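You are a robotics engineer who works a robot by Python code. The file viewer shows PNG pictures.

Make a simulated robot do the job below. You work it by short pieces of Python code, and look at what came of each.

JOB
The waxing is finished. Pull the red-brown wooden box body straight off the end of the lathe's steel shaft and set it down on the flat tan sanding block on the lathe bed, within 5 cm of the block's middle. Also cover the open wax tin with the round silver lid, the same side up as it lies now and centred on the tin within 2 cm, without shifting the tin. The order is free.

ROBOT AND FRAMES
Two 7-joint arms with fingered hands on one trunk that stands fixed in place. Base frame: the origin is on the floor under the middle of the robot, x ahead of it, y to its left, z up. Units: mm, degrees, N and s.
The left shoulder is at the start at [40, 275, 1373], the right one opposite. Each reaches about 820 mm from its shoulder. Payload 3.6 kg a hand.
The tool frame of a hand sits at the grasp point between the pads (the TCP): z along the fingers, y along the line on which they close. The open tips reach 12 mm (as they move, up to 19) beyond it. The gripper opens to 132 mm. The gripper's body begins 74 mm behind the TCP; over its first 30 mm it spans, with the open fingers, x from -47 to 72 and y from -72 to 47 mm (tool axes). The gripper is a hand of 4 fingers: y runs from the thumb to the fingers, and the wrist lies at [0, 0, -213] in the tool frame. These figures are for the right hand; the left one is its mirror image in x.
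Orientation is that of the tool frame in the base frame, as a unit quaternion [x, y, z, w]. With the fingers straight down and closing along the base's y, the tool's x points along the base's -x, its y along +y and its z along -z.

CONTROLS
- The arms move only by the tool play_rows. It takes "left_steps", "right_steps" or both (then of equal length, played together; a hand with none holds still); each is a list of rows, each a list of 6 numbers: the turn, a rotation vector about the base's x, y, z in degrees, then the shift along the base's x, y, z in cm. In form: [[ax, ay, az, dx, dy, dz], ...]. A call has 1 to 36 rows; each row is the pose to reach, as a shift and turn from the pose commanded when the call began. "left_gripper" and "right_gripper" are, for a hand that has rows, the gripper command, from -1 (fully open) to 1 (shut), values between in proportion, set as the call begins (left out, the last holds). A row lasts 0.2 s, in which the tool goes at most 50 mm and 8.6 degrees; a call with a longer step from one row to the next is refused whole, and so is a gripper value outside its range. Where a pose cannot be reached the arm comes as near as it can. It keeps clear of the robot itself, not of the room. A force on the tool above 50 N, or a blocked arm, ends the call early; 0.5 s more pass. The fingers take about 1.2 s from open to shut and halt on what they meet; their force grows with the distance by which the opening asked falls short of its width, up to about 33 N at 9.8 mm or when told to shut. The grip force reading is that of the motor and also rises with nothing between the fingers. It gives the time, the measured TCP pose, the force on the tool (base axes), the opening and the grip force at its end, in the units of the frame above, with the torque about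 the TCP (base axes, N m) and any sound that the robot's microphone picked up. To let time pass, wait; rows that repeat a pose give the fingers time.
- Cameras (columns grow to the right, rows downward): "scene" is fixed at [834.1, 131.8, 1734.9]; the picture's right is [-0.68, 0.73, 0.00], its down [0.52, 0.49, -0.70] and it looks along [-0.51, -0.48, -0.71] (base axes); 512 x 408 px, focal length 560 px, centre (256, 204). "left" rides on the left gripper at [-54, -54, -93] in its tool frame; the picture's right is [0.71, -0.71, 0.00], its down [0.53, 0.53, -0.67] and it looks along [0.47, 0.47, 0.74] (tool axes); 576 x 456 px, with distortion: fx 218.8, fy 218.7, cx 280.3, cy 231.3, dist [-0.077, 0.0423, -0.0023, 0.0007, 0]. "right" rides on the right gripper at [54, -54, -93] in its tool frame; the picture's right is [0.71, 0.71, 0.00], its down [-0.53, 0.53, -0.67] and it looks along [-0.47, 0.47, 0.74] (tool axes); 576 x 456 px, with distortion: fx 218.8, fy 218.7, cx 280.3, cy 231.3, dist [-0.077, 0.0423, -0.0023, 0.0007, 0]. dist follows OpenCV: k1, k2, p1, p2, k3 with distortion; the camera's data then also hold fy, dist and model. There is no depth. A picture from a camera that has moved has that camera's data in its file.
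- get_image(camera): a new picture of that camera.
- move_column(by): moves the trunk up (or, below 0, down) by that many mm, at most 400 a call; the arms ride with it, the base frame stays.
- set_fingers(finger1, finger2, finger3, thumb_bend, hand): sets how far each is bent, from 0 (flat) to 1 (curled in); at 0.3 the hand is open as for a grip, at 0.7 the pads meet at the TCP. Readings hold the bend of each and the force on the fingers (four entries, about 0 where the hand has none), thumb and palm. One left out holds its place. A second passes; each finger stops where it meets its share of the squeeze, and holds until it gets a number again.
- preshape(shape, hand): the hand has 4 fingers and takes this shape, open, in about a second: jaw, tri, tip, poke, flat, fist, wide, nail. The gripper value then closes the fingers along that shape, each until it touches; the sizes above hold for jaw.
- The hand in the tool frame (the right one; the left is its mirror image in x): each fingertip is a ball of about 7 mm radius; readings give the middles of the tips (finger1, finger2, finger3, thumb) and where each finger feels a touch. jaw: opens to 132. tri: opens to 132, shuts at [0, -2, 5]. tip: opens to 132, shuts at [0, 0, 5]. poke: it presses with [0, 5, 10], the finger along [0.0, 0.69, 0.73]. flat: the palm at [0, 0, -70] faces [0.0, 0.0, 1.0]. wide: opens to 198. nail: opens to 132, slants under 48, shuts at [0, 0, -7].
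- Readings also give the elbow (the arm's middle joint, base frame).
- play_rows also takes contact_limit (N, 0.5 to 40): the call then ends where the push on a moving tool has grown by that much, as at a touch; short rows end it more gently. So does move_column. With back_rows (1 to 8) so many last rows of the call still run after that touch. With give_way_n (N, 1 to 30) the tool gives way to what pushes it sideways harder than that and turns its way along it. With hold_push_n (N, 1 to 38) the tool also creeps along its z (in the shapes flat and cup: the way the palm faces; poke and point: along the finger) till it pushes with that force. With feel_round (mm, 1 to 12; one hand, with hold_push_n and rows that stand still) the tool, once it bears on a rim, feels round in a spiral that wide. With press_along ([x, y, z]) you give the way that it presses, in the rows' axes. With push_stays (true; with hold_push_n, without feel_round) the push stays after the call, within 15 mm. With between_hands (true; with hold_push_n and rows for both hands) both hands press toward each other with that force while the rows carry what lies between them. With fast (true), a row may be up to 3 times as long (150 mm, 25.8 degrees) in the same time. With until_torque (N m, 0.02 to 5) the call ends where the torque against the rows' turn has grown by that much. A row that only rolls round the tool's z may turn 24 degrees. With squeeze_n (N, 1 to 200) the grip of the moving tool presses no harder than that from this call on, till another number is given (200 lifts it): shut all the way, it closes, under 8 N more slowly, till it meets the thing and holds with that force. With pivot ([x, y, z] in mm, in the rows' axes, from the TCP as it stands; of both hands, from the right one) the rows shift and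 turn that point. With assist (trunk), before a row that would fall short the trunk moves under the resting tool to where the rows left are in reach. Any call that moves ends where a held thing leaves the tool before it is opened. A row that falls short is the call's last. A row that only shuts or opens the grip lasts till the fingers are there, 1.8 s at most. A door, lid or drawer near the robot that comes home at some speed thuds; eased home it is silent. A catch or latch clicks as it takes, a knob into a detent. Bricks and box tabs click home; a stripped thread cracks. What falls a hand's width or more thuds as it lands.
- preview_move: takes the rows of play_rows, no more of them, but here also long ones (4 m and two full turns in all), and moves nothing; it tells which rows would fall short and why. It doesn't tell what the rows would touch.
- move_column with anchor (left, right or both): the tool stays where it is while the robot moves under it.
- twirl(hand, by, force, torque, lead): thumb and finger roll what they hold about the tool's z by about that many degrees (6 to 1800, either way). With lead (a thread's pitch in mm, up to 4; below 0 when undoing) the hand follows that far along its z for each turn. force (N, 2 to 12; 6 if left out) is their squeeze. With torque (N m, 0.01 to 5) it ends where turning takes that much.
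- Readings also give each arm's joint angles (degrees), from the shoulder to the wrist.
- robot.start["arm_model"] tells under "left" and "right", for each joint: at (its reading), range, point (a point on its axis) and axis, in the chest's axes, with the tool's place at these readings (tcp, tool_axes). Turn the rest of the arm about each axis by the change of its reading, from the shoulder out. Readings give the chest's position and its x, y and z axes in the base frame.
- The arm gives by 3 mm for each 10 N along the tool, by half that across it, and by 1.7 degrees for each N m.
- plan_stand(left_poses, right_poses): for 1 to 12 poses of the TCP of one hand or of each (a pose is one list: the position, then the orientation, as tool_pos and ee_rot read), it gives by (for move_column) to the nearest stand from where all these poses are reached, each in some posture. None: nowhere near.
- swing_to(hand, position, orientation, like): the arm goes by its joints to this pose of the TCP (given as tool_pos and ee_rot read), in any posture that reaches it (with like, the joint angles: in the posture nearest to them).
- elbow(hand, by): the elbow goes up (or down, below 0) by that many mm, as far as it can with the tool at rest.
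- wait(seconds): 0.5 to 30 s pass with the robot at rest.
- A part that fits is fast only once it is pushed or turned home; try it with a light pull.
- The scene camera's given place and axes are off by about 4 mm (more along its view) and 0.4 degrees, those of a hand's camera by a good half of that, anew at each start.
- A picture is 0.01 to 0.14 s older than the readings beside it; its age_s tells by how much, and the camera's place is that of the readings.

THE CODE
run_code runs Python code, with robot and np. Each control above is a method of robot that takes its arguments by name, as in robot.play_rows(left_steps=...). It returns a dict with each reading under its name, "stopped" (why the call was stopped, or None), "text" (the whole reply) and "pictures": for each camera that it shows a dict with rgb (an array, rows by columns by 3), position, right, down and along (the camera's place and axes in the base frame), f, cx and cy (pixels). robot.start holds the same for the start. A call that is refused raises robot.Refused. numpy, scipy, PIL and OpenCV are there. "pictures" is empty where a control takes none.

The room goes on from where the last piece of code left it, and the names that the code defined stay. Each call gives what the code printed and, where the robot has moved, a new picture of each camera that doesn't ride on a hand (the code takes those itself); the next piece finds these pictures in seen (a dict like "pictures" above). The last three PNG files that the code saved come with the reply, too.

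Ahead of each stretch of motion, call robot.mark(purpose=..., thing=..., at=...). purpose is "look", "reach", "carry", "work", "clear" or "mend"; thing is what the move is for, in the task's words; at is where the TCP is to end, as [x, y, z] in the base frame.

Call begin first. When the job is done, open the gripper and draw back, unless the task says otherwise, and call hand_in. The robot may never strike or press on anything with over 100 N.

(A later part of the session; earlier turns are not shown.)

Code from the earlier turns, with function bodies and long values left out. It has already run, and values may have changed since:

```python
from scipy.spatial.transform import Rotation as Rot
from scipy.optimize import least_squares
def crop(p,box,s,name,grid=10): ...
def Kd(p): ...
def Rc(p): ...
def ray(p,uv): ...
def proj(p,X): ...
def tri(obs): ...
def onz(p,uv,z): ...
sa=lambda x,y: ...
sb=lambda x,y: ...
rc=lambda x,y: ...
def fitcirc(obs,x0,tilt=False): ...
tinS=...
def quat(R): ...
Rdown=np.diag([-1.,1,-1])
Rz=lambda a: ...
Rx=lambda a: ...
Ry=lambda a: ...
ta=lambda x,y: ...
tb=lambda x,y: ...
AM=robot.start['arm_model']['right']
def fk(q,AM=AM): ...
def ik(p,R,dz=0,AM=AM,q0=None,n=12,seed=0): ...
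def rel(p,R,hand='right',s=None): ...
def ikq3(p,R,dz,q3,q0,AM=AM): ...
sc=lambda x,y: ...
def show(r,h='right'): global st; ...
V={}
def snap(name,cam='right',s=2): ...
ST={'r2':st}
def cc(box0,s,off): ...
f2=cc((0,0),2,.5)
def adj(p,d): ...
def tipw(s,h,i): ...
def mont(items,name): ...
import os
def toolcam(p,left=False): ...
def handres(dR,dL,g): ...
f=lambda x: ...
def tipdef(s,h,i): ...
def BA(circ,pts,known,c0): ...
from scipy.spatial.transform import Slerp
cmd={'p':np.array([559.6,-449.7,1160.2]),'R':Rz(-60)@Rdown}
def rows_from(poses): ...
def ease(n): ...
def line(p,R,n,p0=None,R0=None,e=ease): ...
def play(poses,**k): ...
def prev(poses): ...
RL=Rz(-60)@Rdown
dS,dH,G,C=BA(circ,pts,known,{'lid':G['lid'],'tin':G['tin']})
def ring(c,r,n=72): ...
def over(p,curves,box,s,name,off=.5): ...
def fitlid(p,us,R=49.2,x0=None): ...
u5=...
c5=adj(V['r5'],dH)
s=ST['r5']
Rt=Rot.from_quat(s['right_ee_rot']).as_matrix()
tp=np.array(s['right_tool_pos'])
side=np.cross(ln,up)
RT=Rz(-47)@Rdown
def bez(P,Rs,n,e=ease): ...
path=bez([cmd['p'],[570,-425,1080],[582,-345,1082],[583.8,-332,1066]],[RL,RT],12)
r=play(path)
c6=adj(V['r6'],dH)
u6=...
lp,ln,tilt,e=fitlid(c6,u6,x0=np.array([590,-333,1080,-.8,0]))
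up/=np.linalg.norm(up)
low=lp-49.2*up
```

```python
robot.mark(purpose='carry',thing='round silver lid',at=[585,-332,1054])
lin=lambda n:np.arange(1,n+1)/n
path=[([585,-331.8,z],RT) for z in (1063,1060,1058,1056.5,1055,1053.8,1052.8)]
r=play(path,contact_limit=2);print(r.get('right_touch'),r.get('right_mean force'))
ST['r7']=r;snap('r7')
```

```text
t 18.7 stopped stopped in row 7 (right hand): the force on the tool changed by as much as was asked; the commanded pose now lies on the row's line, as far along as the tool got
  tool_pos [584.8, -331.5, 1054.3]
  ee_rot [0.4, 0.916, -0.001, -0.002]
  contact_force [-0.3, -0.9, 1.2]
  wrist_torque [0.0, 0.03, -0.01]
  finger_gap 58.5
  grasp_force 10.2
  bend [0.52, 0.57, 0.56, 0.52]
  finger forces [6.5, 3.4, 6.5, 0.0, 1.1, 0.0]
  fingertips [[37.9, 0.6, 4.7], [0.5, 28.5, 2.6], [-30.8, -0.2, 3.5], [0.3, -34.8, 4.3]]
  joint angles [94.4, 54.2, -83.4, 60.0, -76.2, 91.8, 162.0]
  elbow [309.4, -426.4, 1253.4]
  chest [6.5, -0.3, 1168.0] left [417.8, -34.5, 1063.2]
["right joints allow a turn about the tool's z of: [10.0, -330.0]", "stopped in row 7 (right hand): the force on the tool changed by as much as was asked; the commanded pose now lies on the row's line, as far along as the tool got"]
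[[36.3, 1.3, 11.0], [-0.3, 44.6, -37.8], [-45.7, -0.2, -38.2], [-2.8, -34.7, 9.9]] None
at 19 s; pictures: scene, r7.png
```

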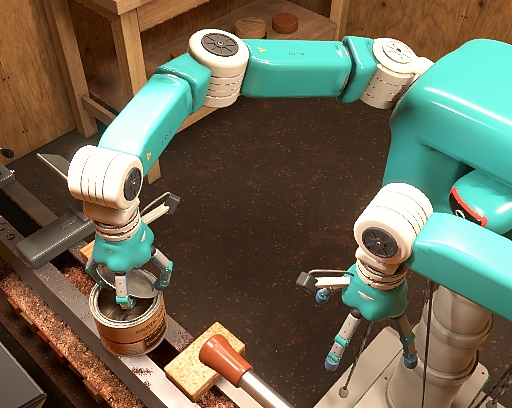

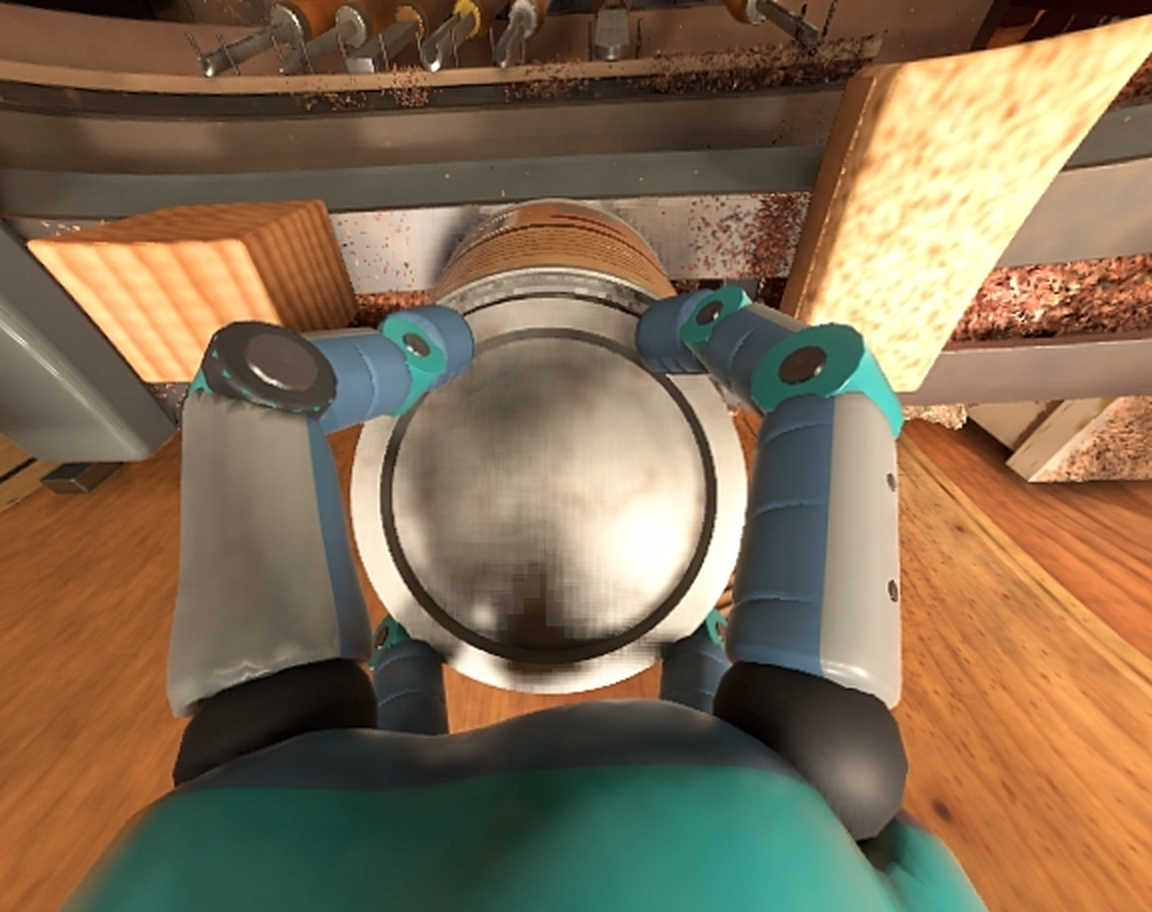

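```python
robot.mark(purpose='carry',thing='round silver lid',at=[601,-333,1050])
r=play(line([591.5,-331.8,1051.5],RT,3),right_gripper=-0.27);print(r.get('right_touch'))
ST['r8']=r;snap('r8')
```

```text
t 19.7 stopped None
  tool_pos [592.9, -332.7, 1050.8]
  ee_rot [0.397, 0.918, 0.0, 0.002]
  contact_force [-0.1, -0.4, 0.4]
  wrist_torque [0.0, 0.01, -0.02]
  finger_gap 84.8
  grasp_force 0.1
  bend [0.44, 0.44, 0.44, 0.45]
  finger forces [0.0, 0.1, 0.2, 0.0, 0.1, 0.1]
  fingertips [[48.3, 0.4, 5.2], [-0.1, 49.7, 4.8], [-49.8, 0.4, 5.0], [-0.2, -50.2, 5.9]]
  joint angles [94.1, 53.2, -83.5, 58.1, -76.7, 91.2, 160.5]
  elbow [315.2, -420.8, 1255.6]
  chest [6.5, -0.4, 1168.0] left [417.8, -34.6, 1063.2]
["right joints allow a turn about the tool's z of: [10.0, -330.0]"]
None
at 20 s; pictures: scene, r8.png
```

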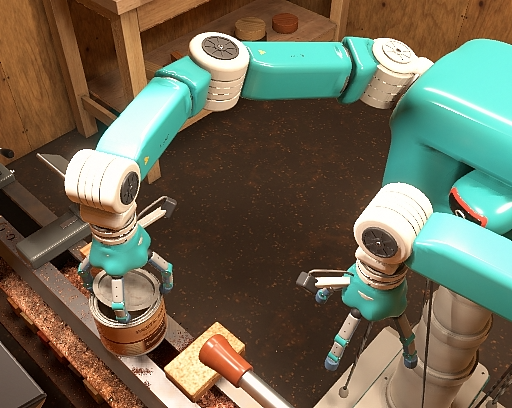

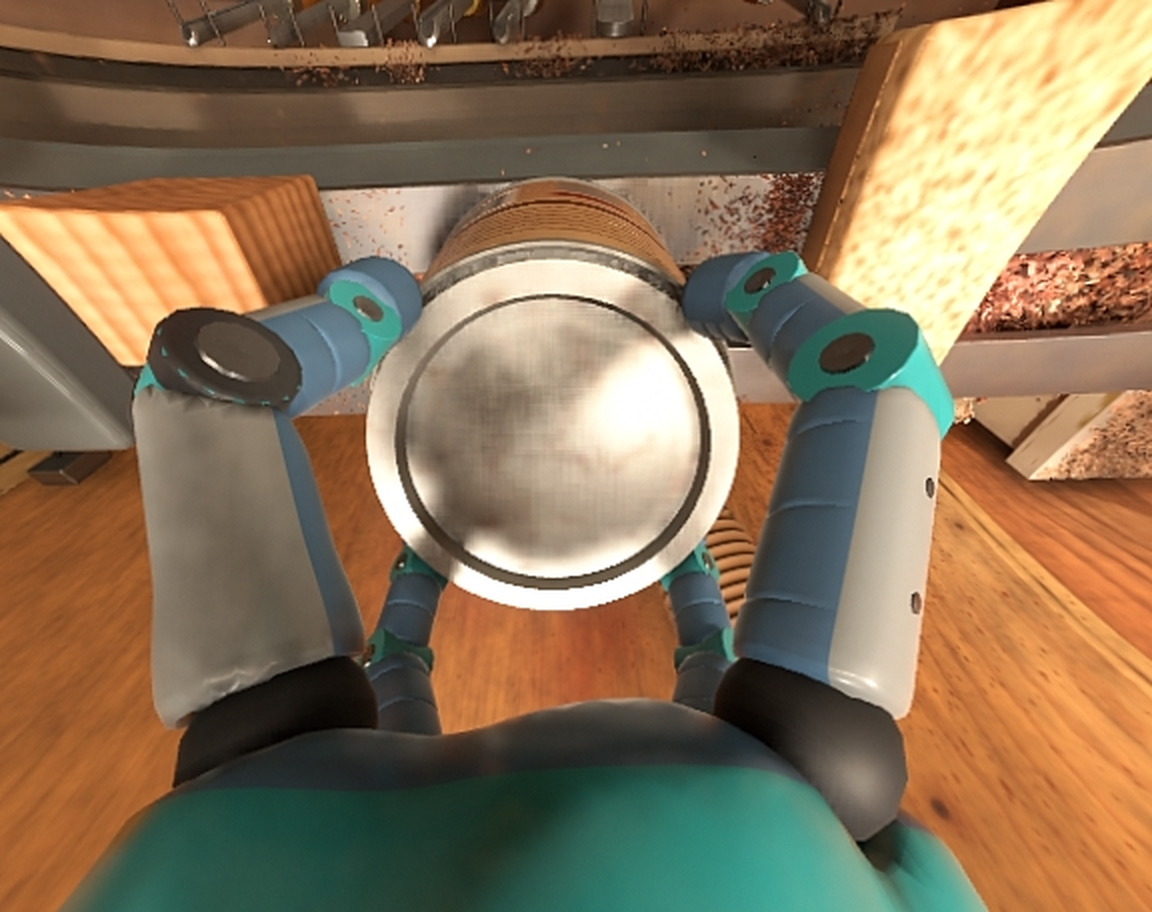

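```python
c8=adj(V['r8'],dH)
u8=[f2(*q) for q in [(366,430),(378,370),(440,295),(490,268),(555,258),(620,271),(670,300),(725,365),(739,430),(728,495),(690,555),(625,598),(555,610),(485,598),(420,558),(378,492)]]
lp,ln,tilt,e=fitlid(c8,u8,x0=np.array([600,-333,1050,-.4,0]));print(lp,ln,tilt,e)
up=np.array([0,0,1.])-ln*ln[2];up/=np.linalg.norm(up);low=lp-49.2*up;print('low',low,low-G['tin'][:3])
if np.linalg.norm((low-G['tin'][:3])[:2])<52:
    r=play(line([599,-332.5,1050],RT,4),right_gripper=-0.8)
    ST['r9']=r;snap('r9')
```

```text
[ 597.6 -334.  1055. ] [-0.35   0.007  0.937] 20.5 [ 0.1  0.2 -0.2  0.1  0.1 -0.  -0.2  0.3 -0.1 -0.2  0.   0.2 -0.2 -0.
  0.2 -0.3]
low [ 551.49692556 -333.07793851 1037.84493283] [-50.27331742   0.45414437   2.53132152]
t 20.8 stopped None
  tool_pos [599.5, -332.4, 1048.7]
  ee_rot [0.397, 0.918, -0.001, 0.002]
  contact_force [0.0, 0.8, -0.6]
  wrist_torque [-0.02, 0.01, 0.02]
  finger_gap 119.0
  grasp_force 0.1
  bend [0.34, 0.34, 0.34, 0.34]
  finger forces [0.0, 0.1, 0.0, 0.0, 0.0, 0.1]
  fingertips [[66.9, 0.1, 5.2], [0.1, 66.0, 5.8], [-66.8, 0.2, 5.5], [0.0, -65.8, 4.6]]
  joint angles [94.0, 51.5, -83.6, 54.8, -76.9, 91.2, 158.8]
  elbow [321.6, -413.9, 1252.1]
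  chest [6.8, -0.3, 1168.0] left [418.0, -34.4, 1063.1]
["right joints allow a turn about the tool's z of: [10.0, -330.0]"]
at 21 s; pictures: scene, r9.png
```

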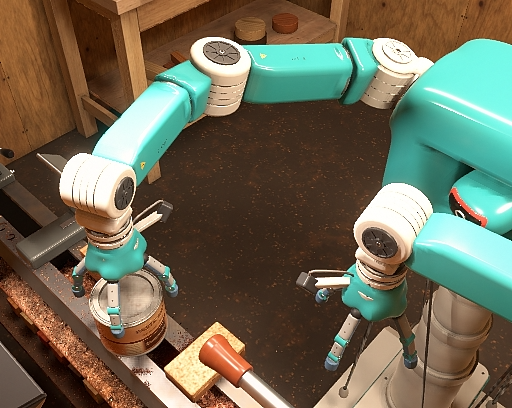

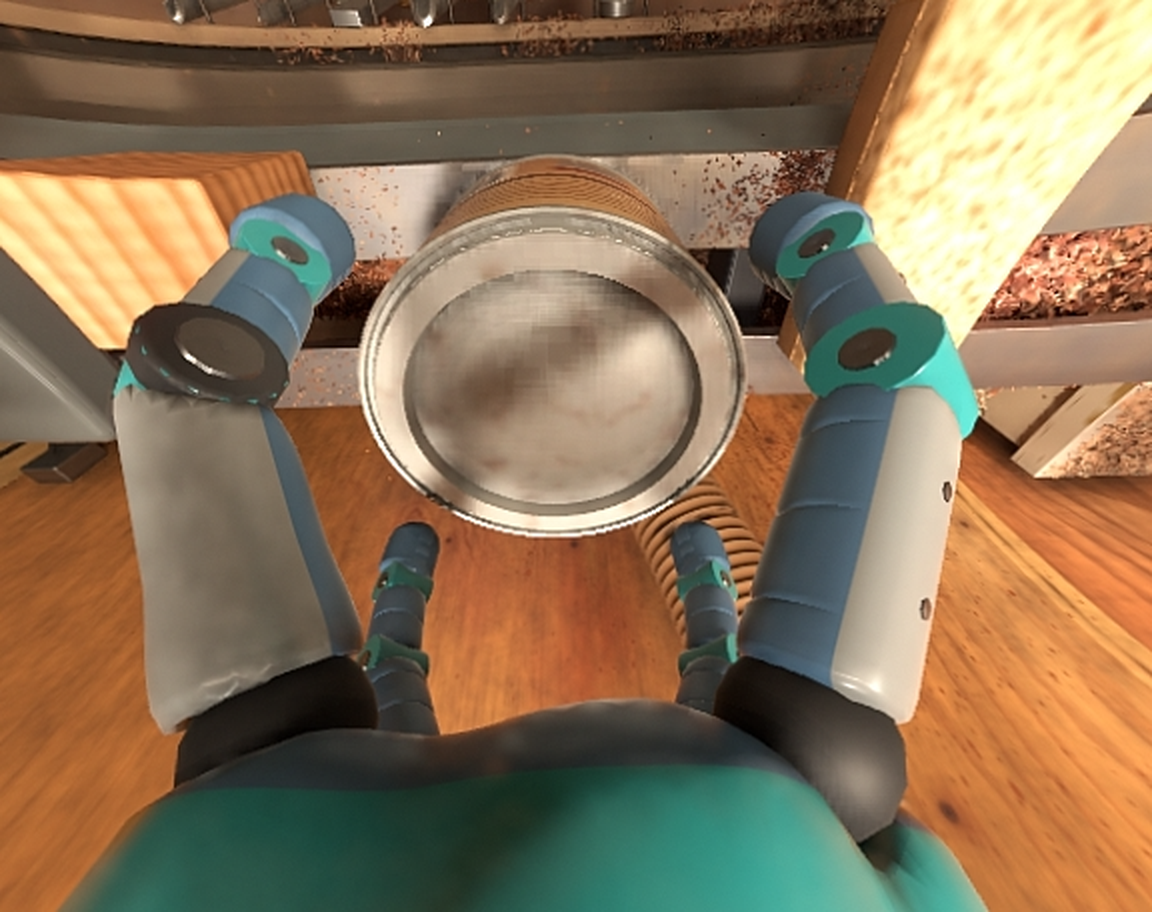

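```python
V['s9']=seen['scene'];c9=adj(V['r9'],dH)
T=G['tin']
over(c9,[ring(T,T[3]),ring(T+[0,0,1,0],49.2),ring(T+[0,0,1,0],41)],(170,70,385,280),5,'a.png')
crop(V['r9'],(170,70,385,280),5,'b.png')
mont([(V['s0'],(75,255,180,365),6),(V['s9'],(75,255,180,365),6)],'c.png');os.remove('t.png')
```

```text
at 21 s; pictures: a.png, b.png, c.png
```

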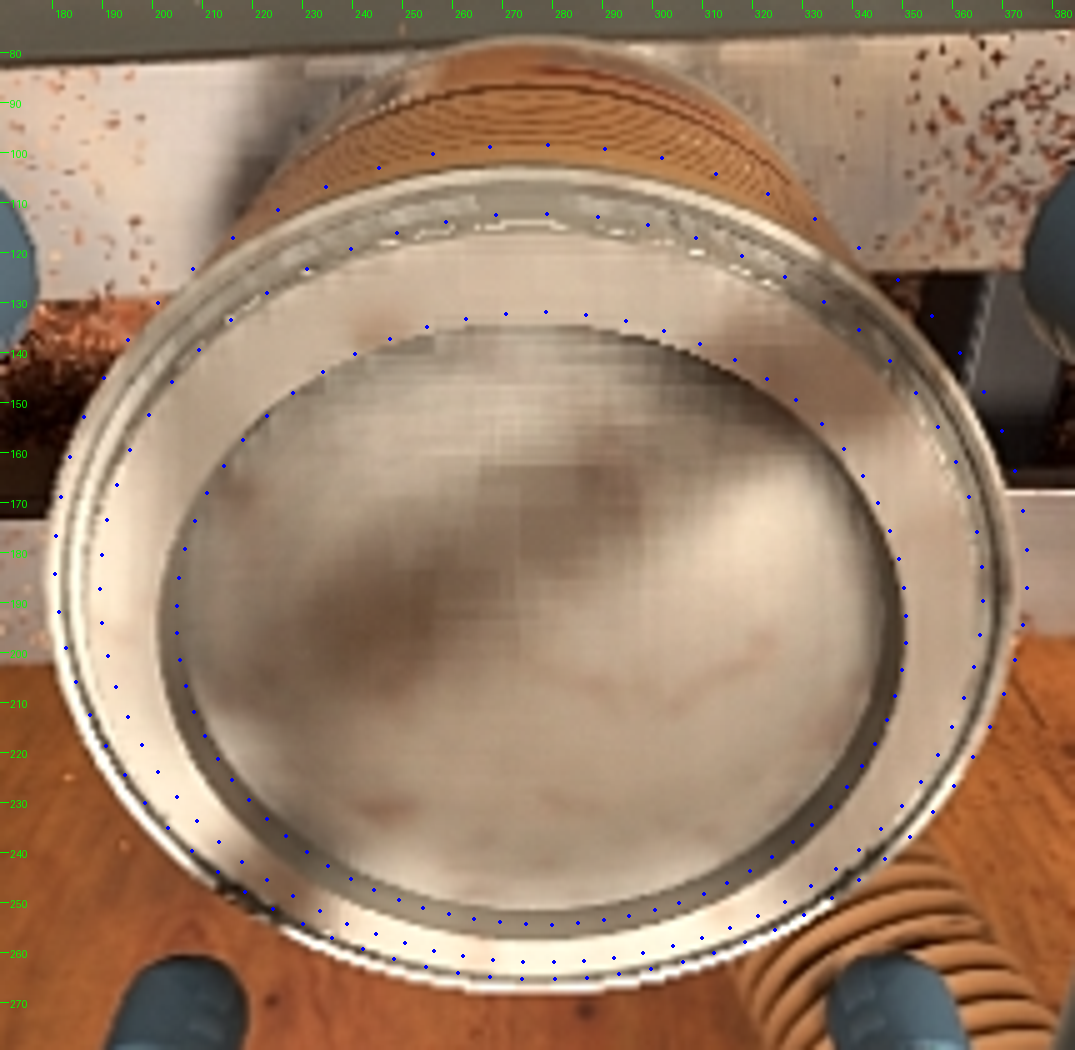

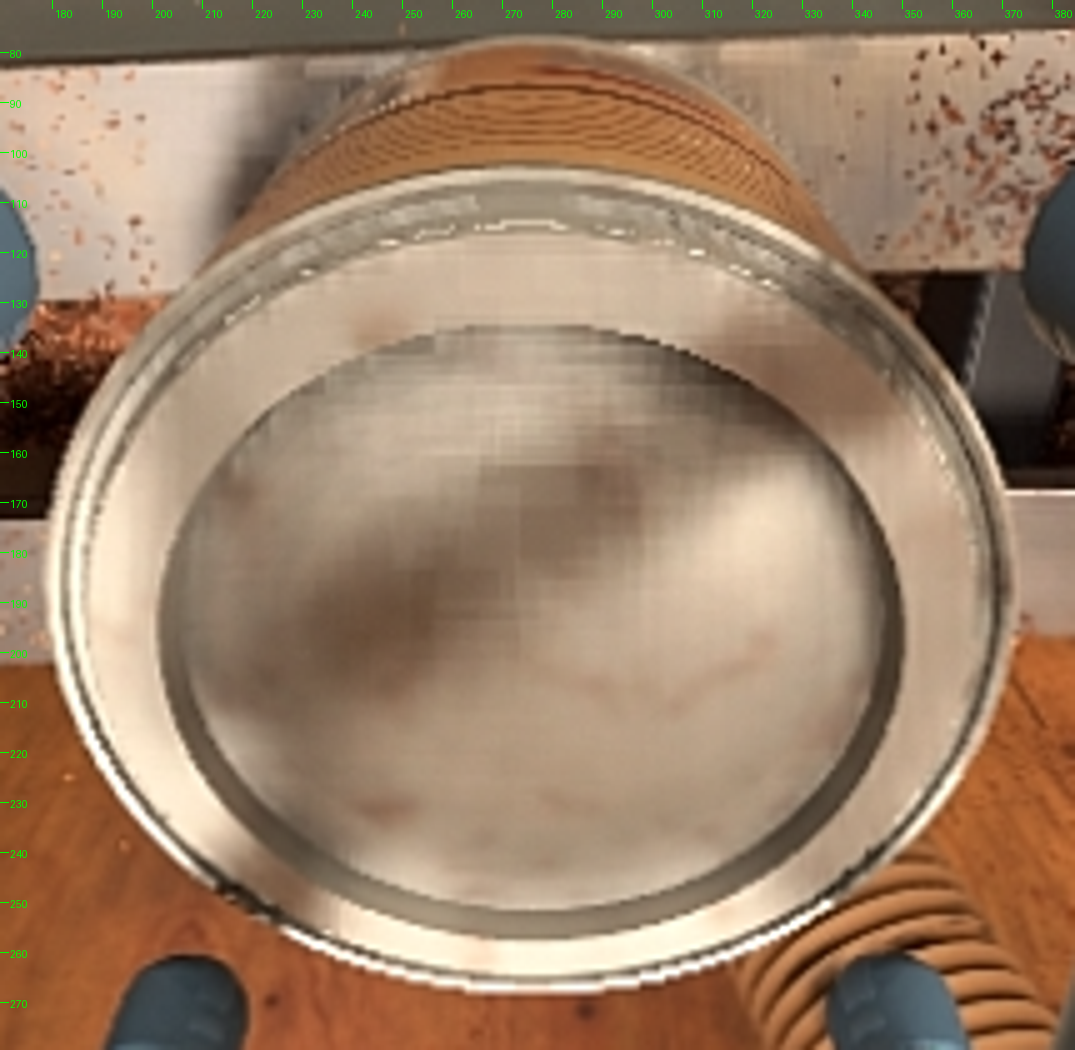

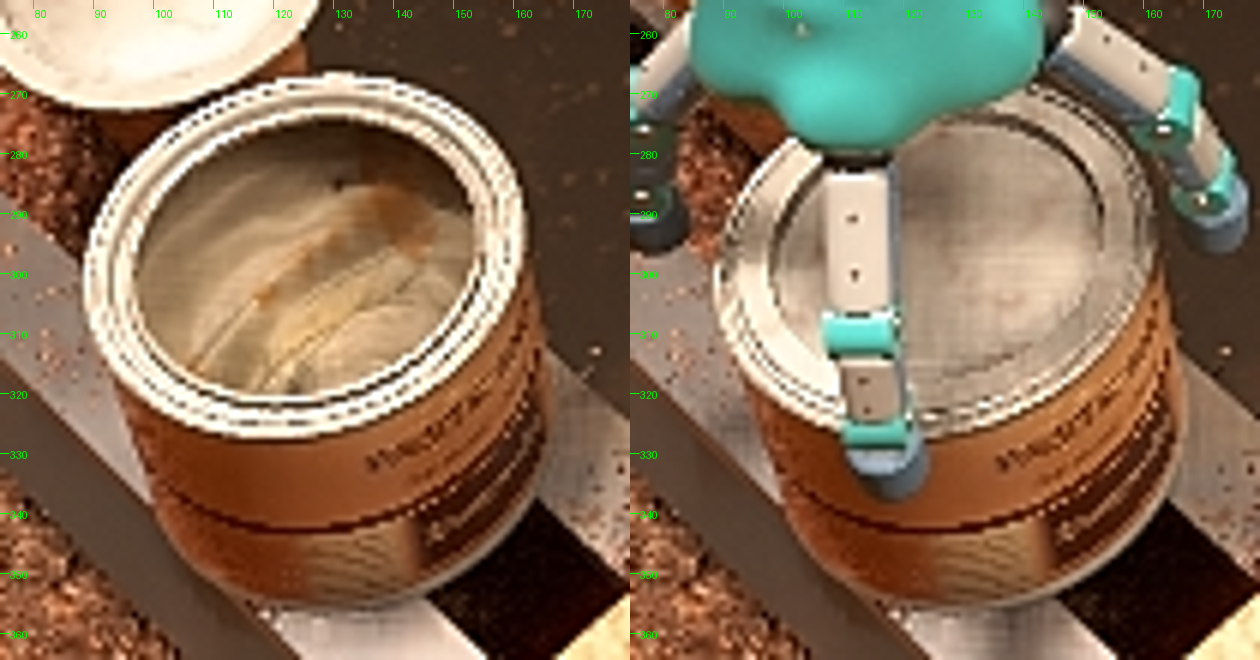

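```python
g9=cc((170,70),5,.5)
print('rim',fitlid(c9,[g9(*q) for q in [(46,590),(80,440),(200,272),(350,190),(530,164),(700,190),(865,275),(980,430),(1014,580),(960,780),(830,908),(690,972),(530,994),(370,972),(220,895),(100,755)]],54.3,np.array([602,-333,1035,0,0]))[:3])
print('recess',fitlid(c9,[g9(*q) for q in [(158,630),(190,500),(290,388),(400,340),(530,323),(670,342),(790,402),(878,510),(906,630),(872,765),(790,862),(670,922),(530,940),(390,920),(275,862),(190,765)]],40.9,np.array([602,-333,1035,0,0]))[:3])
c3=adj(V['r3'],dH);g3=cc((170,70),3,.5)
print('recess before',fitlid(c3,[g3(*q) for q in [(117,315),(150,217),(230,160),(315,142),(400,160),(480,215),(516,318),(490,408),(410,480),(318,499),(225,478),(145,408)]],40.9,np.array([566,-451,1015,0,0]))[:3])
crop(V['s0'],(190,325,300,408),10,'a.png');crop(V['r0'],(258,268,348,338),12,'b.png');crop(V['r1'],(496,20,576,105),12,'c.png')
```

```text
rim (array([ 603.2, -334.4, 1035.7]), array([-0.024,  0.008,  1.   ]), np.float64(1.5))
recess (array([ 600.8, -334.4, 1040.9]), array([0.009, 0.013, 1.   ]), np.float64(0.9))
recess before (array([ 566. , -451.5, 1016.9]), array([-0.007,  0.   ,  1.   ]), np.float64(0.4))
at 21 s; pictures: a.png, b.png, c.png
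```

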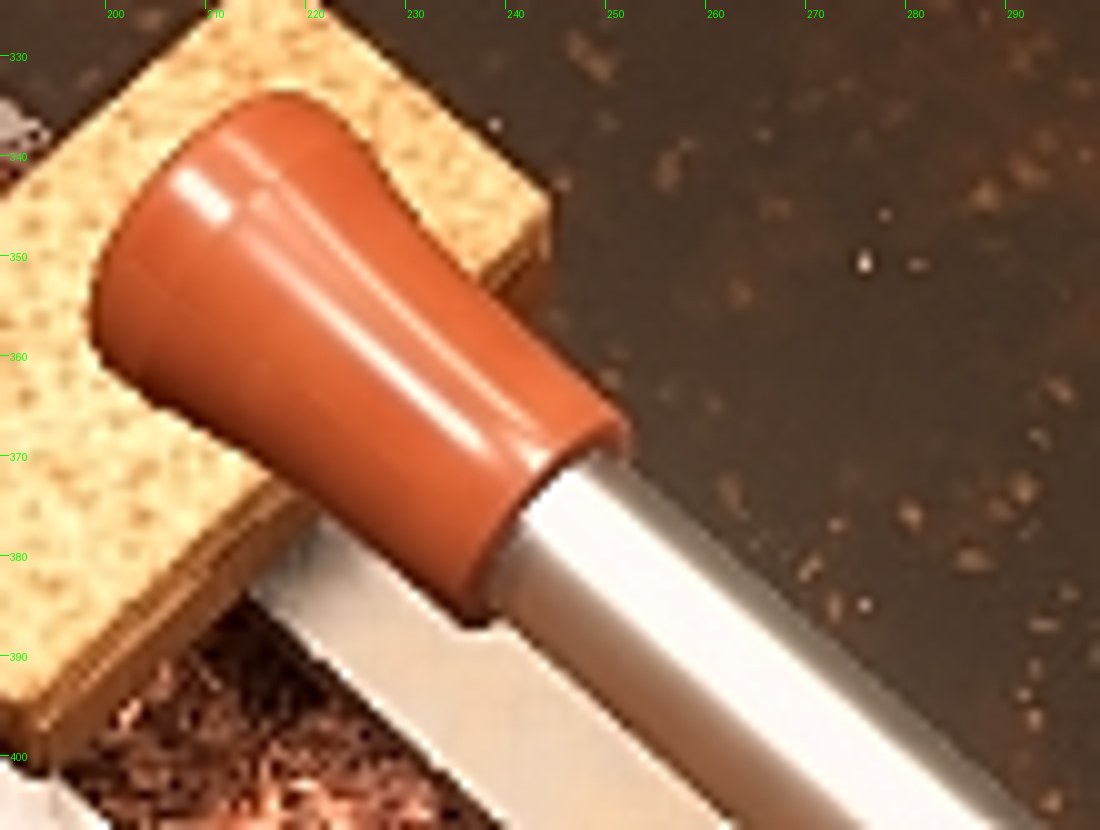

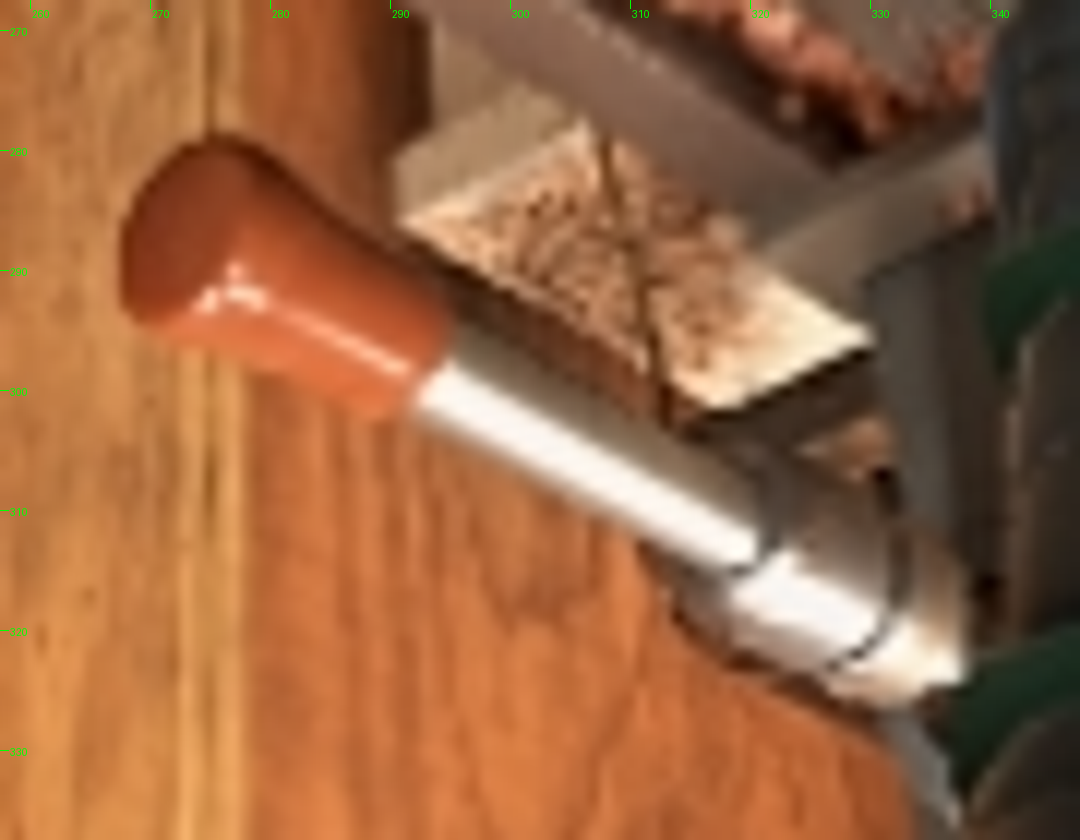

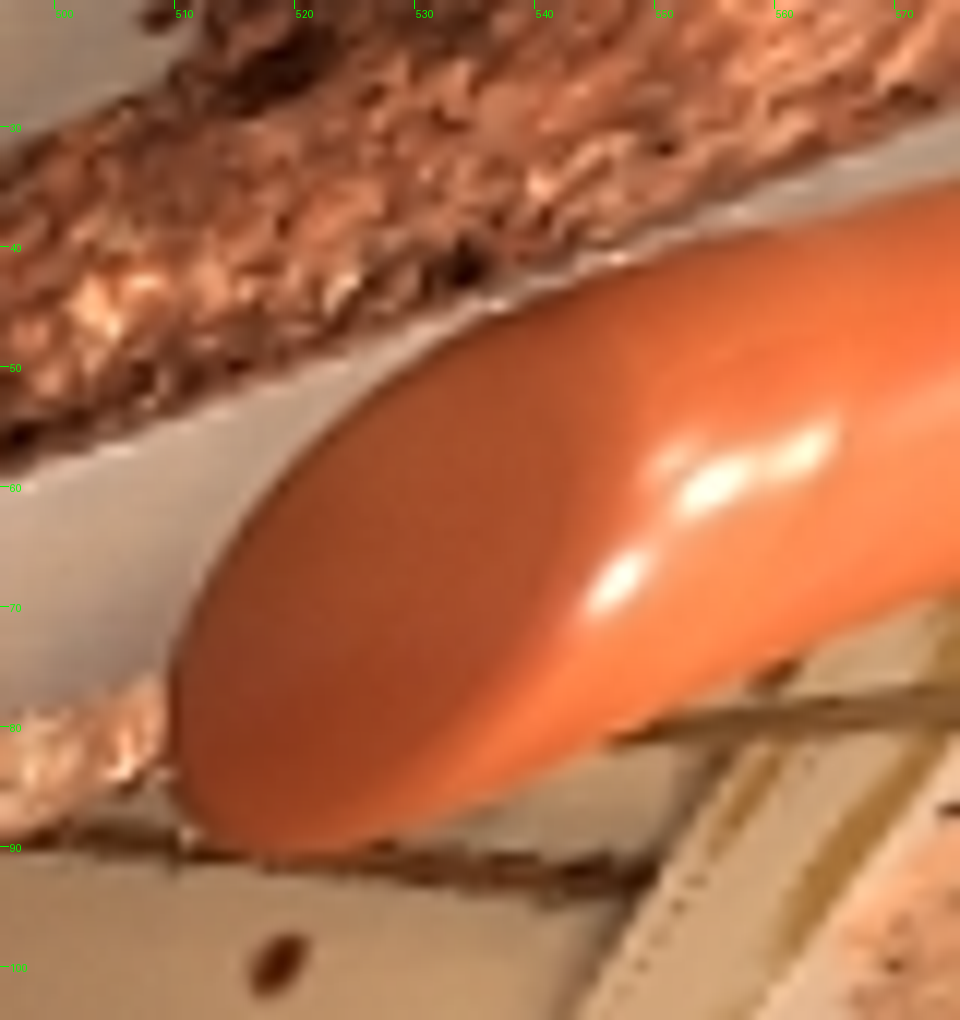

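```python
crop(V['s9'],(82,258,170,335),12,'a.png')
crop(V['s5'],(72,232,135,290),14,'b.png')
crop(V['r6'],(25,90,195,195),6,'c.png')
```

```text
at 21 s; pictures: a.png, b.png, c.png
```

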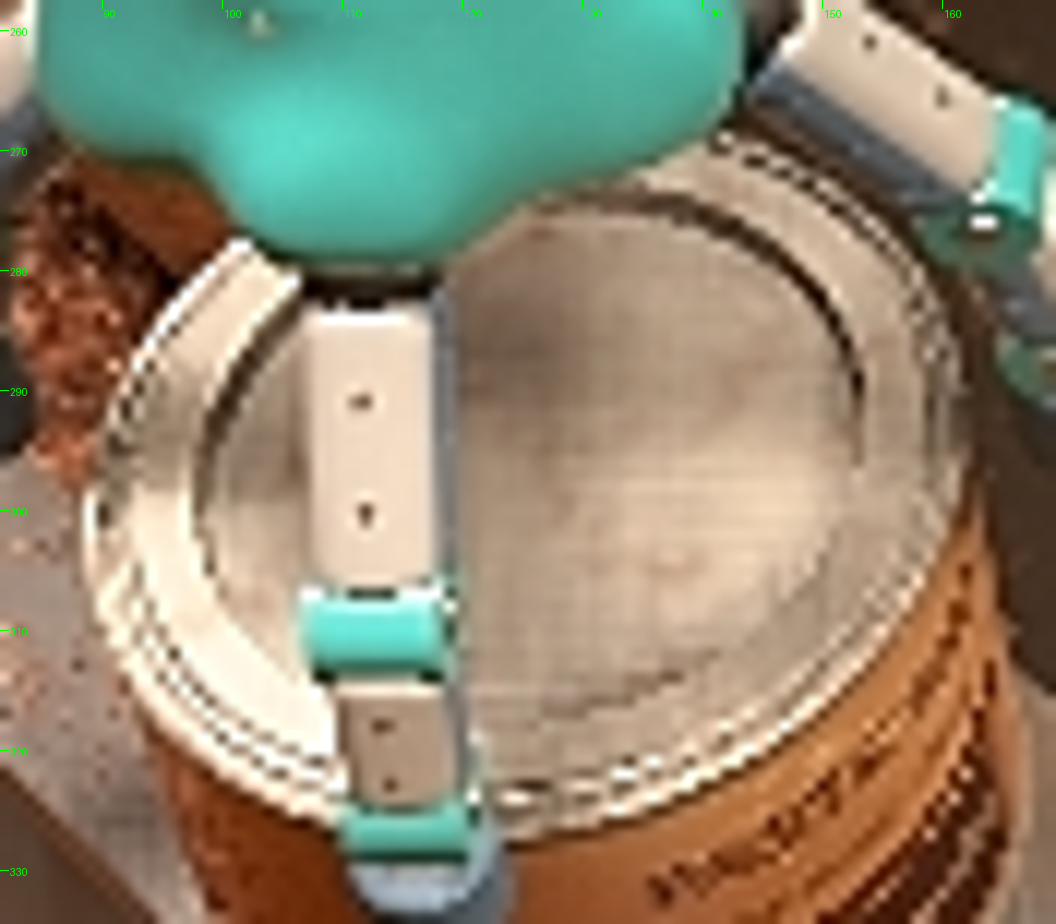

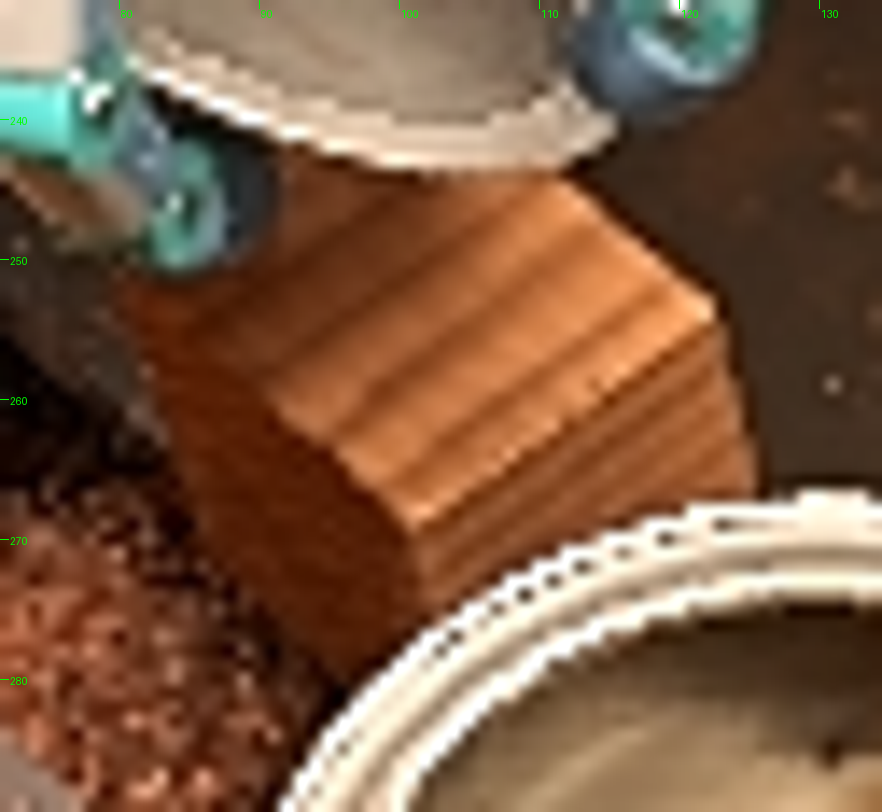

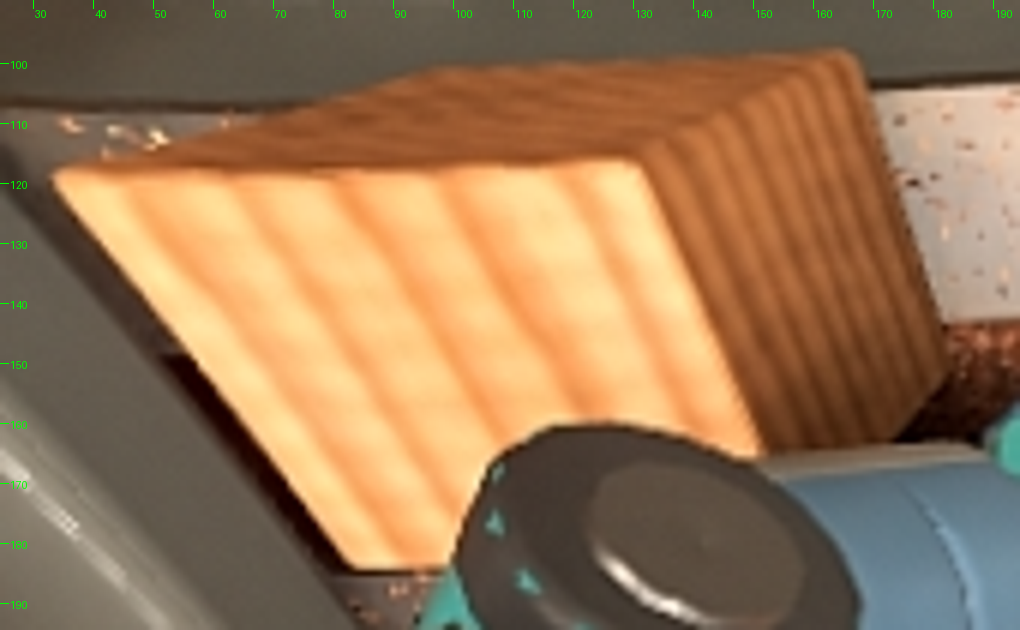

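```python
cs=adj(V['s0'],dS);h9=cc((82,258),12,0);h5=cc((72,232),14,0);h6=cc((25,90),6,.5)
rec_s=[h9(*q) for q in [(190,505),(208,405),(290,293),(560,193),(650,188),(760,222),(835,300),(866,400),(850,500),(690,665),(560,716)]]
rec_h=[g9(*q) for q in [(158,630),(190,500),(290,388),(400,340),(530,323),(670,342),(790,402),(878,510),(906,630),(872,765),(790,862),(670,922),(530,940),(390,920),(275,862),(190,765)]]
rim_h=[g9(*q) for q in [(46,590),(80,440),(200,272),(350,190),(530,164),(700,190),(865,275),(980,430),(1014,580),(960,780),(830,908),(690,972),(530,994),(370,972),(220,895),(100,755)]]
print('recess',fitcirc([(cs,rec_s),(c9,rec_h)],[602,-333,1038,41])[0]);print('rim',fitcirc([(cs,tinS),(c9,rim_h)],[602,-333,1036,54])[0])
print('support',tri([(cs,h5(718,308)),(c6,h6(636,160))]),tri([(cs,h5(112,292)),(c6,h6(350,568))]))
# box: distance of outline rays from an axis along y
ba=cc((190,325),10,0);bb=cc((258,268),12,.5);bc=cc((496,20),12,.5)
c0=adj(V['r0'],dH);c1=adj(V['r1'],dH)
sil=[(cs,[ba(*q) for q in [(355,130),(400,200),(450,255),(520,325),(600,398),(130,388),(200,428),(280,478),(360,545),(450,615)]]),
     (c0,[bb(*q) for q in [(290,165),(350,225),(420,280),(185,340),(250,365),(350,410)]]),
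     (c1,[bc(*q) for q in [(620,268),(720,238),(850,210),(950,182),(480,800),(620,738),(780,662),(940,595)]])]
shaft=[(cs,[ba(*q) for q in [(640,478),(800,615),(1030,815),(515,628),(620,722),(730,825)]]),(c0,[bb(*q) for q in [(420,420),(520,478),(620,535)]])]
def yr(p,u,ax):
    v=ray(p,u);o=p['position'];d=np.array([ax[0]-o[0],ax[1]-o[2]]);w=v[[0,2]];t=d@w/(w@w)
    return o[1]+t*v[1],np.linalg.norm(d-t*w)
def res(x):
    o=[]
    for p,us in sil:
        for u in us:
            y,r=yr(p,u,x[:2]);s=(y+110)/30;o.append(r-(x[2]+x[3]*s+x[4]*s*s))
    for p,us in shaft:
        for u in us:o.append(yr(p,u,x[:2])[1]-x[5])
    return o
r=least_squares(res,[598,1105,15,0,0,11]);print(r.x.round(1),r.fun.round(1));AX=r.x[:2]
for p,us in sil: print([np.round(yr(p,u,AX),1).tolist() for u in us])
def ony(p,u,y):
    v=ray(p,u);return p['position']+v*(y-p['position'][1])/v[1]
def endfit(p,us,y0):
    f=lambda x:[np.hypot(*(ony(p,u,x[0])[[0,2]]-AX))-x[1] for u in us];return least_squares(f,[y0,15]).x.round(1)
print('closed end',endfit(cs,[ba(*q) for q in [(90,320),(100,255),(150,175),(215,115),(280,90)]],-148),endfit(c1,[bc(*q) for q in [(168,720),(200,590),(290,465),(400,370),(500,315),(220,840)]],-148))
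print('mouth',endfit(cs,[ba(*q) for q in [(462,612),(480,555),(530,490),(585,440),(620,420)]],-85))
```

```text
recess [ 601.97 -333.78 1038.6    41.45]
rim [ 602.97 -333.79 1036.46   54.33]
support (array([ 544.12761444, -421.02127032, 1009.64367802]), [array([-0.1, -0.1]), array([ 0.2, -0.1])]) (array([ 589.77781232, -480.33117053, 1007.60804813]), [array([-0.7, -1.7]), array([ 4.9, -0.7])])
[ 600.8 1106.1   15.9   -2.4    1.9   11.6] [ 0.6 -0.3 -0.1  0.3  0.4  0.2  0.1 -0.1  0.6  0.   1.4  0.1 -1.2 -1.4
 -0.2  0.5 -0.4  0.1 -0.3 -0.4  0.   0.4 -0.1 -0.1 -0.1  0.1  0.  -0.3
 -0.4  0.  -0.7  0.3  1.1]
[[-140.1, 20.8], [-129.6, 17.9], [-119.9, 16.8], [-107.1, 15.9], [-93.4, 15.5], [-141.1, 20.6], [-130.7, 18.5], [-118.6, 16.5], [-105.2, 16.1], [-90.9, 15.1]]
[[-135.9, 20.8], [-115.7, 16.5], [-93.2, 13.9], [-138.3, 18.4], [-121.6, 16.9], [-94.0, 15.6]]
[[-142.2, 20.2], [-136.0, 19.5], [-127.8, 17.6], [-121.9, 16.7], [-139.9, 20.2], [-130.4, 18.7], [-120.4, 16.8], [-111.0, 15.8]]
closed end [-149.6   18.5] [-150.9   20. ]
mouth [-87.9  15.7]
at 21 s; pictures: none, as the robot has not moved
```

```python
def jointsW(s):
    q=s['right_joint angles'];Cr=np.array(s['chest axes']).T;Cp=np.array(s['chest position'])
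    p,R,pts=fk(q);Rr_=np.eye(3);axs=[]
    for i in range(7):
        a=np.array(AM['axis'][i]);axs.append(Cr@Rr_@a);Rr_=Rr_@Rot.from_rotvec(a/np.linalg.norm(a)*np.radians(q[i]-AM['at'][i])).as_matrix()
    return [Cr@x+Cp for x in pts],axs
def cyl(c,a,r,h):
    e1=np.cross(a,[.3,.2,1]);e1/=np.linalg.norm(e1);e2=np.cross(a,e1)
    return [[c+a*hh+r*(np.cos(t)*e1+np.sin(t)*e2) for t in np.linspace(0,2*np.pi,50)] for hh in h]
J,A=jointsW(ST['r9']);wr=np.array(ST['r9']['right_tool_pos'])+[0,0,213];print(J[5],wr,A[5])
over(adj(V['s9'],dS),cyl(wr,A[5],35,(-42,42)),(40,130,180,290),6,'a.png',0)
RH=Rx(90)@Rz(-45)@Rdown
n=20;ss=ease(n);P=np.array([cmd['p'],[600,-332,1135],[600,-270,1125],[600.8,-180,1106]])
from math import comb
sl=Slerp([0,1],Rot.from_matrix([RT,RH]));path=[]
for k,s in enumerate(ss):
    u=np.clip(((k+1)/n-.12)/.88,0,1);u=.35*u+.65*(.5-.5*np.cos(np.pi*u))
    path.append((sum(comb(3,i)*s**i*(1-s)**(3-i)*P[i] for i in range(4)),sl(min(u,1)).as_matrix()))
for p,R in path:
    tips=np.array([p+R@t for t in [[66,0,5],[0,66,5],[-66,0,5],[0,-66,5],[64,0,-38],[0,64,-38],[-64,0,-38],[0,-64,-38]]])
    print(p.round(),round(np.degrees(np.arccos(-R[2,2]))),'lowest',round(tips[:,2].min()-9),'wrist',(p-213*R[:,2]).round())
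prev(path+[([600.8,-122,1106],RH),([600.8,-200,1106],RH)])
```

```text
[ 598.09169404 -332.82138376 1263.45638709] [ 599.5 -332.4 1261.7] [-0.37659289  0.92640843 -0.00357431]
[ 599. -332. 1052.] 0 lowest 1038 wrist [ 599. -332. 1265.]
[ 599. -332. 1056.] 0 lowest 1042 wrist [ 599. -332. 1269.]
[ 599. -332. 1063.] 1 lowest 1048 wrist [ 599. -336. 1276.]
[ 599. -331. 1072.] 4 lowest 1054 wrist [ 599. -346. 1284.]
[ 599. -328. 1082.] 8 lowest 1061 wrist [ 599. -357. 1293.]
[ 600. -325. 1091.] 12 lowest 1067 wrist [ 599. -370. 1299.]
[ 600. -319. 1100.] 18 lowest 1072 wrist [ 599. -383. 1303.]
[ 600. -311. 1108.] 23 lowest 1075 wrist [ 599. -396. 1303.]
[ 600. -302. 1113.] 30 lowest 1076 wrist [ 599. -408. 1298.]
[ 600. -290. 1117.] 37 lowest 1076 wrist [ 598. -417. 1288.]
[ 600. -276. 1119.] 44 lowest 1074 wrist [ 599. -423. 1273.]
[ 600. -262. 1119.] 51 lowest 1070 wrist [ 599. -426. 1254.]
[ 600. -247. 1118.] 57 lowest 1066 wrist [ 599. -426. 1232.]
[ 600. -232. 1116.] 64 lowest 1062 wrist [ 599. -423. 1209.]
[ 600. -218. 1113.] 70 lowest 1059 wrist [ 599. -418. 1186.]
[ 601. -205. 1111.] 76 lowest 1055 wrist [ 600. -411. 1164.]
[ 601. -194. 1109.] 81 lowest 1053 wrist [ 600. -405. 1144.]
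[ 601. -187. 1107.] 85 lowest 1051 wrist [ 600. -399. 1128.]
[ 601. -182. 1106.] 88 lowest 1050 wrist [ 601. -394. 1115.]
[ 601. -180. 1106.] 90 lowest 1050 wrist [ 601. -393. 1106.]
every row is in reach
right fingertips at the last pose, as now bent (base frame): [[555.0, -195.0, 1152.0], [648.0, -195.0, 1153.0], [648.0, -196.0, 1059.0], [555.0, -195.0, 1059.0]]
at 21 s; pictures: scene, a.png
```

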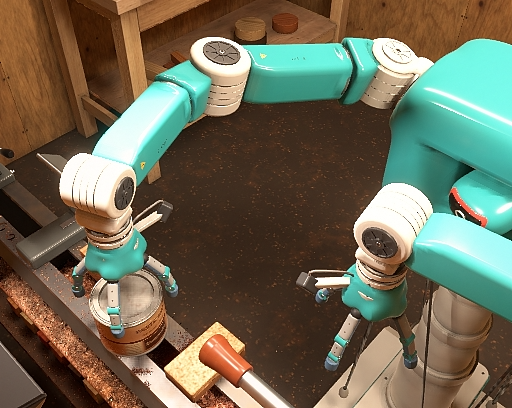

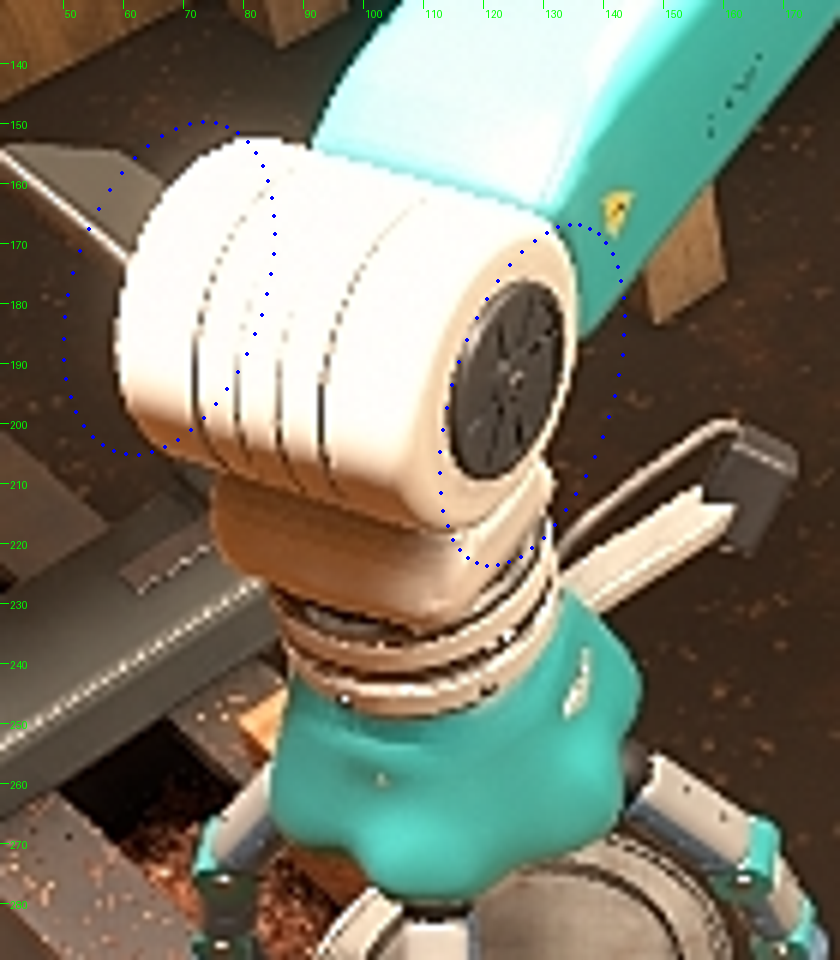

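```python
robot.mark(purpose='reach',thing='red-brown wooden box body',at=[601,-122,1106])
r=play(path);ST['r10']=r;snap('r10')
```

```text
t 25.2 stopped None
  tool_pos [602.4, -180.3, 1105.1]
  ee_rot [0.271, 0.654, 0.653, -0.268]
  contact_force [0.1, 0.2, 0.9]
  wrist_torque [-0.01, -0.03, -0.01]
  finger_gap 119.2
  grasp_force 0.0
  bend [0.34, 0.34, 0.34, 0.34]
  finger forces [0.2, 0.1, 0.0, 0.1, 0.1, 0.0]
  fingertips [[66.9, 0.1, 5.2], [0.1, 66.0, 5.8], [-66.8, 0.2, 5.5], [0.0, -65.8, 4.6]]
  joint angles [64.6, 43.3, -44.9, 47.4, -22.9, 78.5, 136.9]
  elbow [309.8, -425.7, 1106.6]
  chest [6.8, -0.3, 1168.0] left [418.1, -34.4, 1063.1]
["right joints allow a turn about the tool's z of: [40.0, -320.0]"]
at 25 s; pictures: scene, r10.png
```

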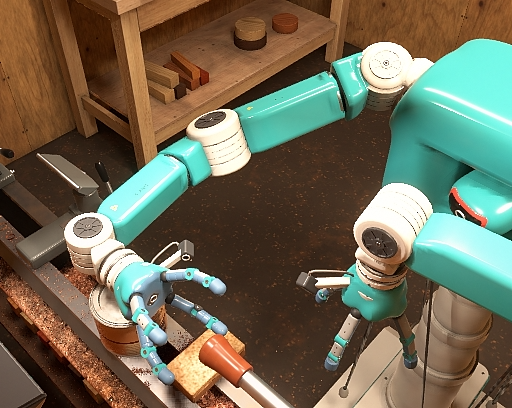

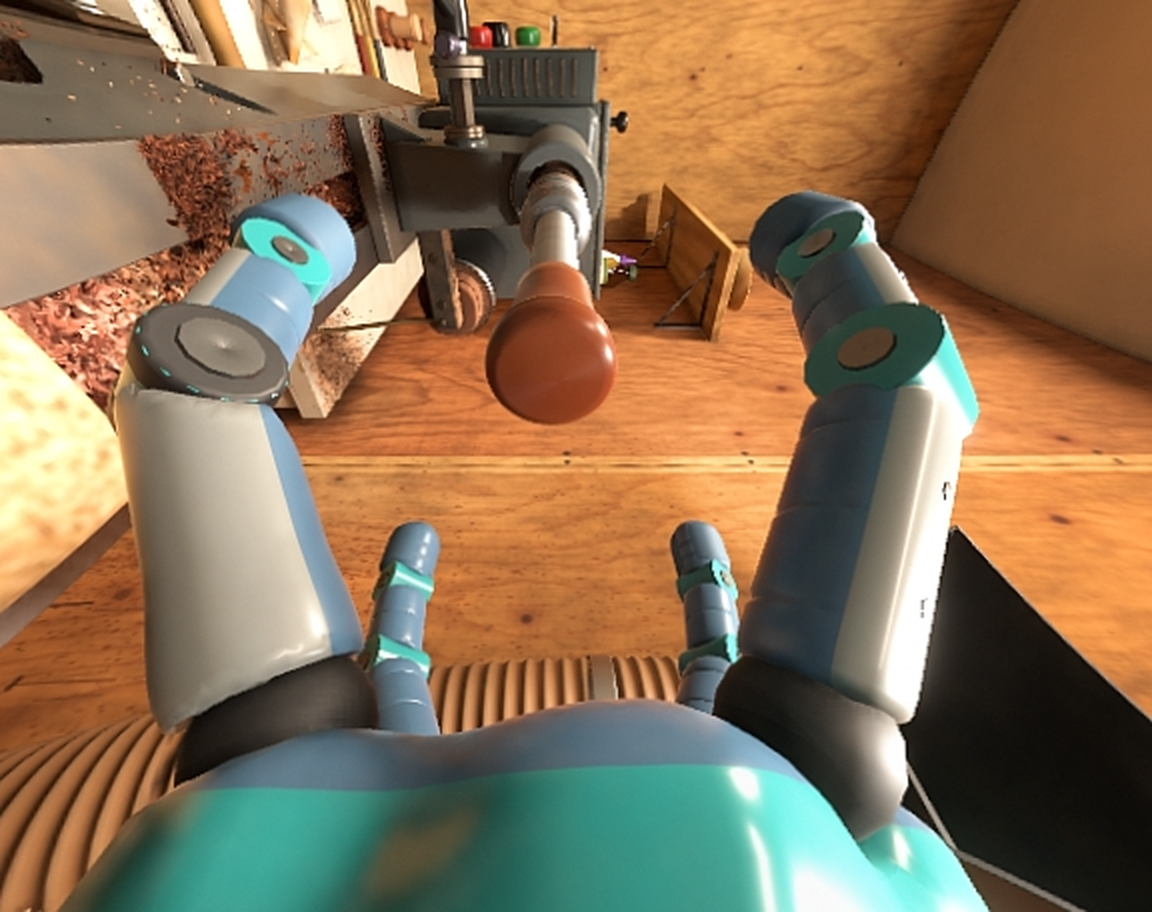

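```python
V['s10']=seen['scene'];c10=adj(V['r10'],dH)
prof=[(-150.5,17),(-147,19.6),(-141,20.5),(-130,18.2),(-120,16.7),(-105,15.9),(-88,15.4)]
def boxc(ax): return [[[ax[0]+r*np.cos(t),y,ax[1]+r*np.sin(t)] for t in np.linspace(0,2*np.pi,40)] for y,r in [(-141,20.5),(-88,15.4),(-30,11.6)]]
over(c10,boxc(AX),(225,70,330,225),7,'a.png')
crop(V['r10'],(225,70,330,225),7,'b.png')
crop(V['s10'],(55,200,260,400),5,'c.png')
```

```text
at 25 s; pictures: a.png, b.png, c.png
```

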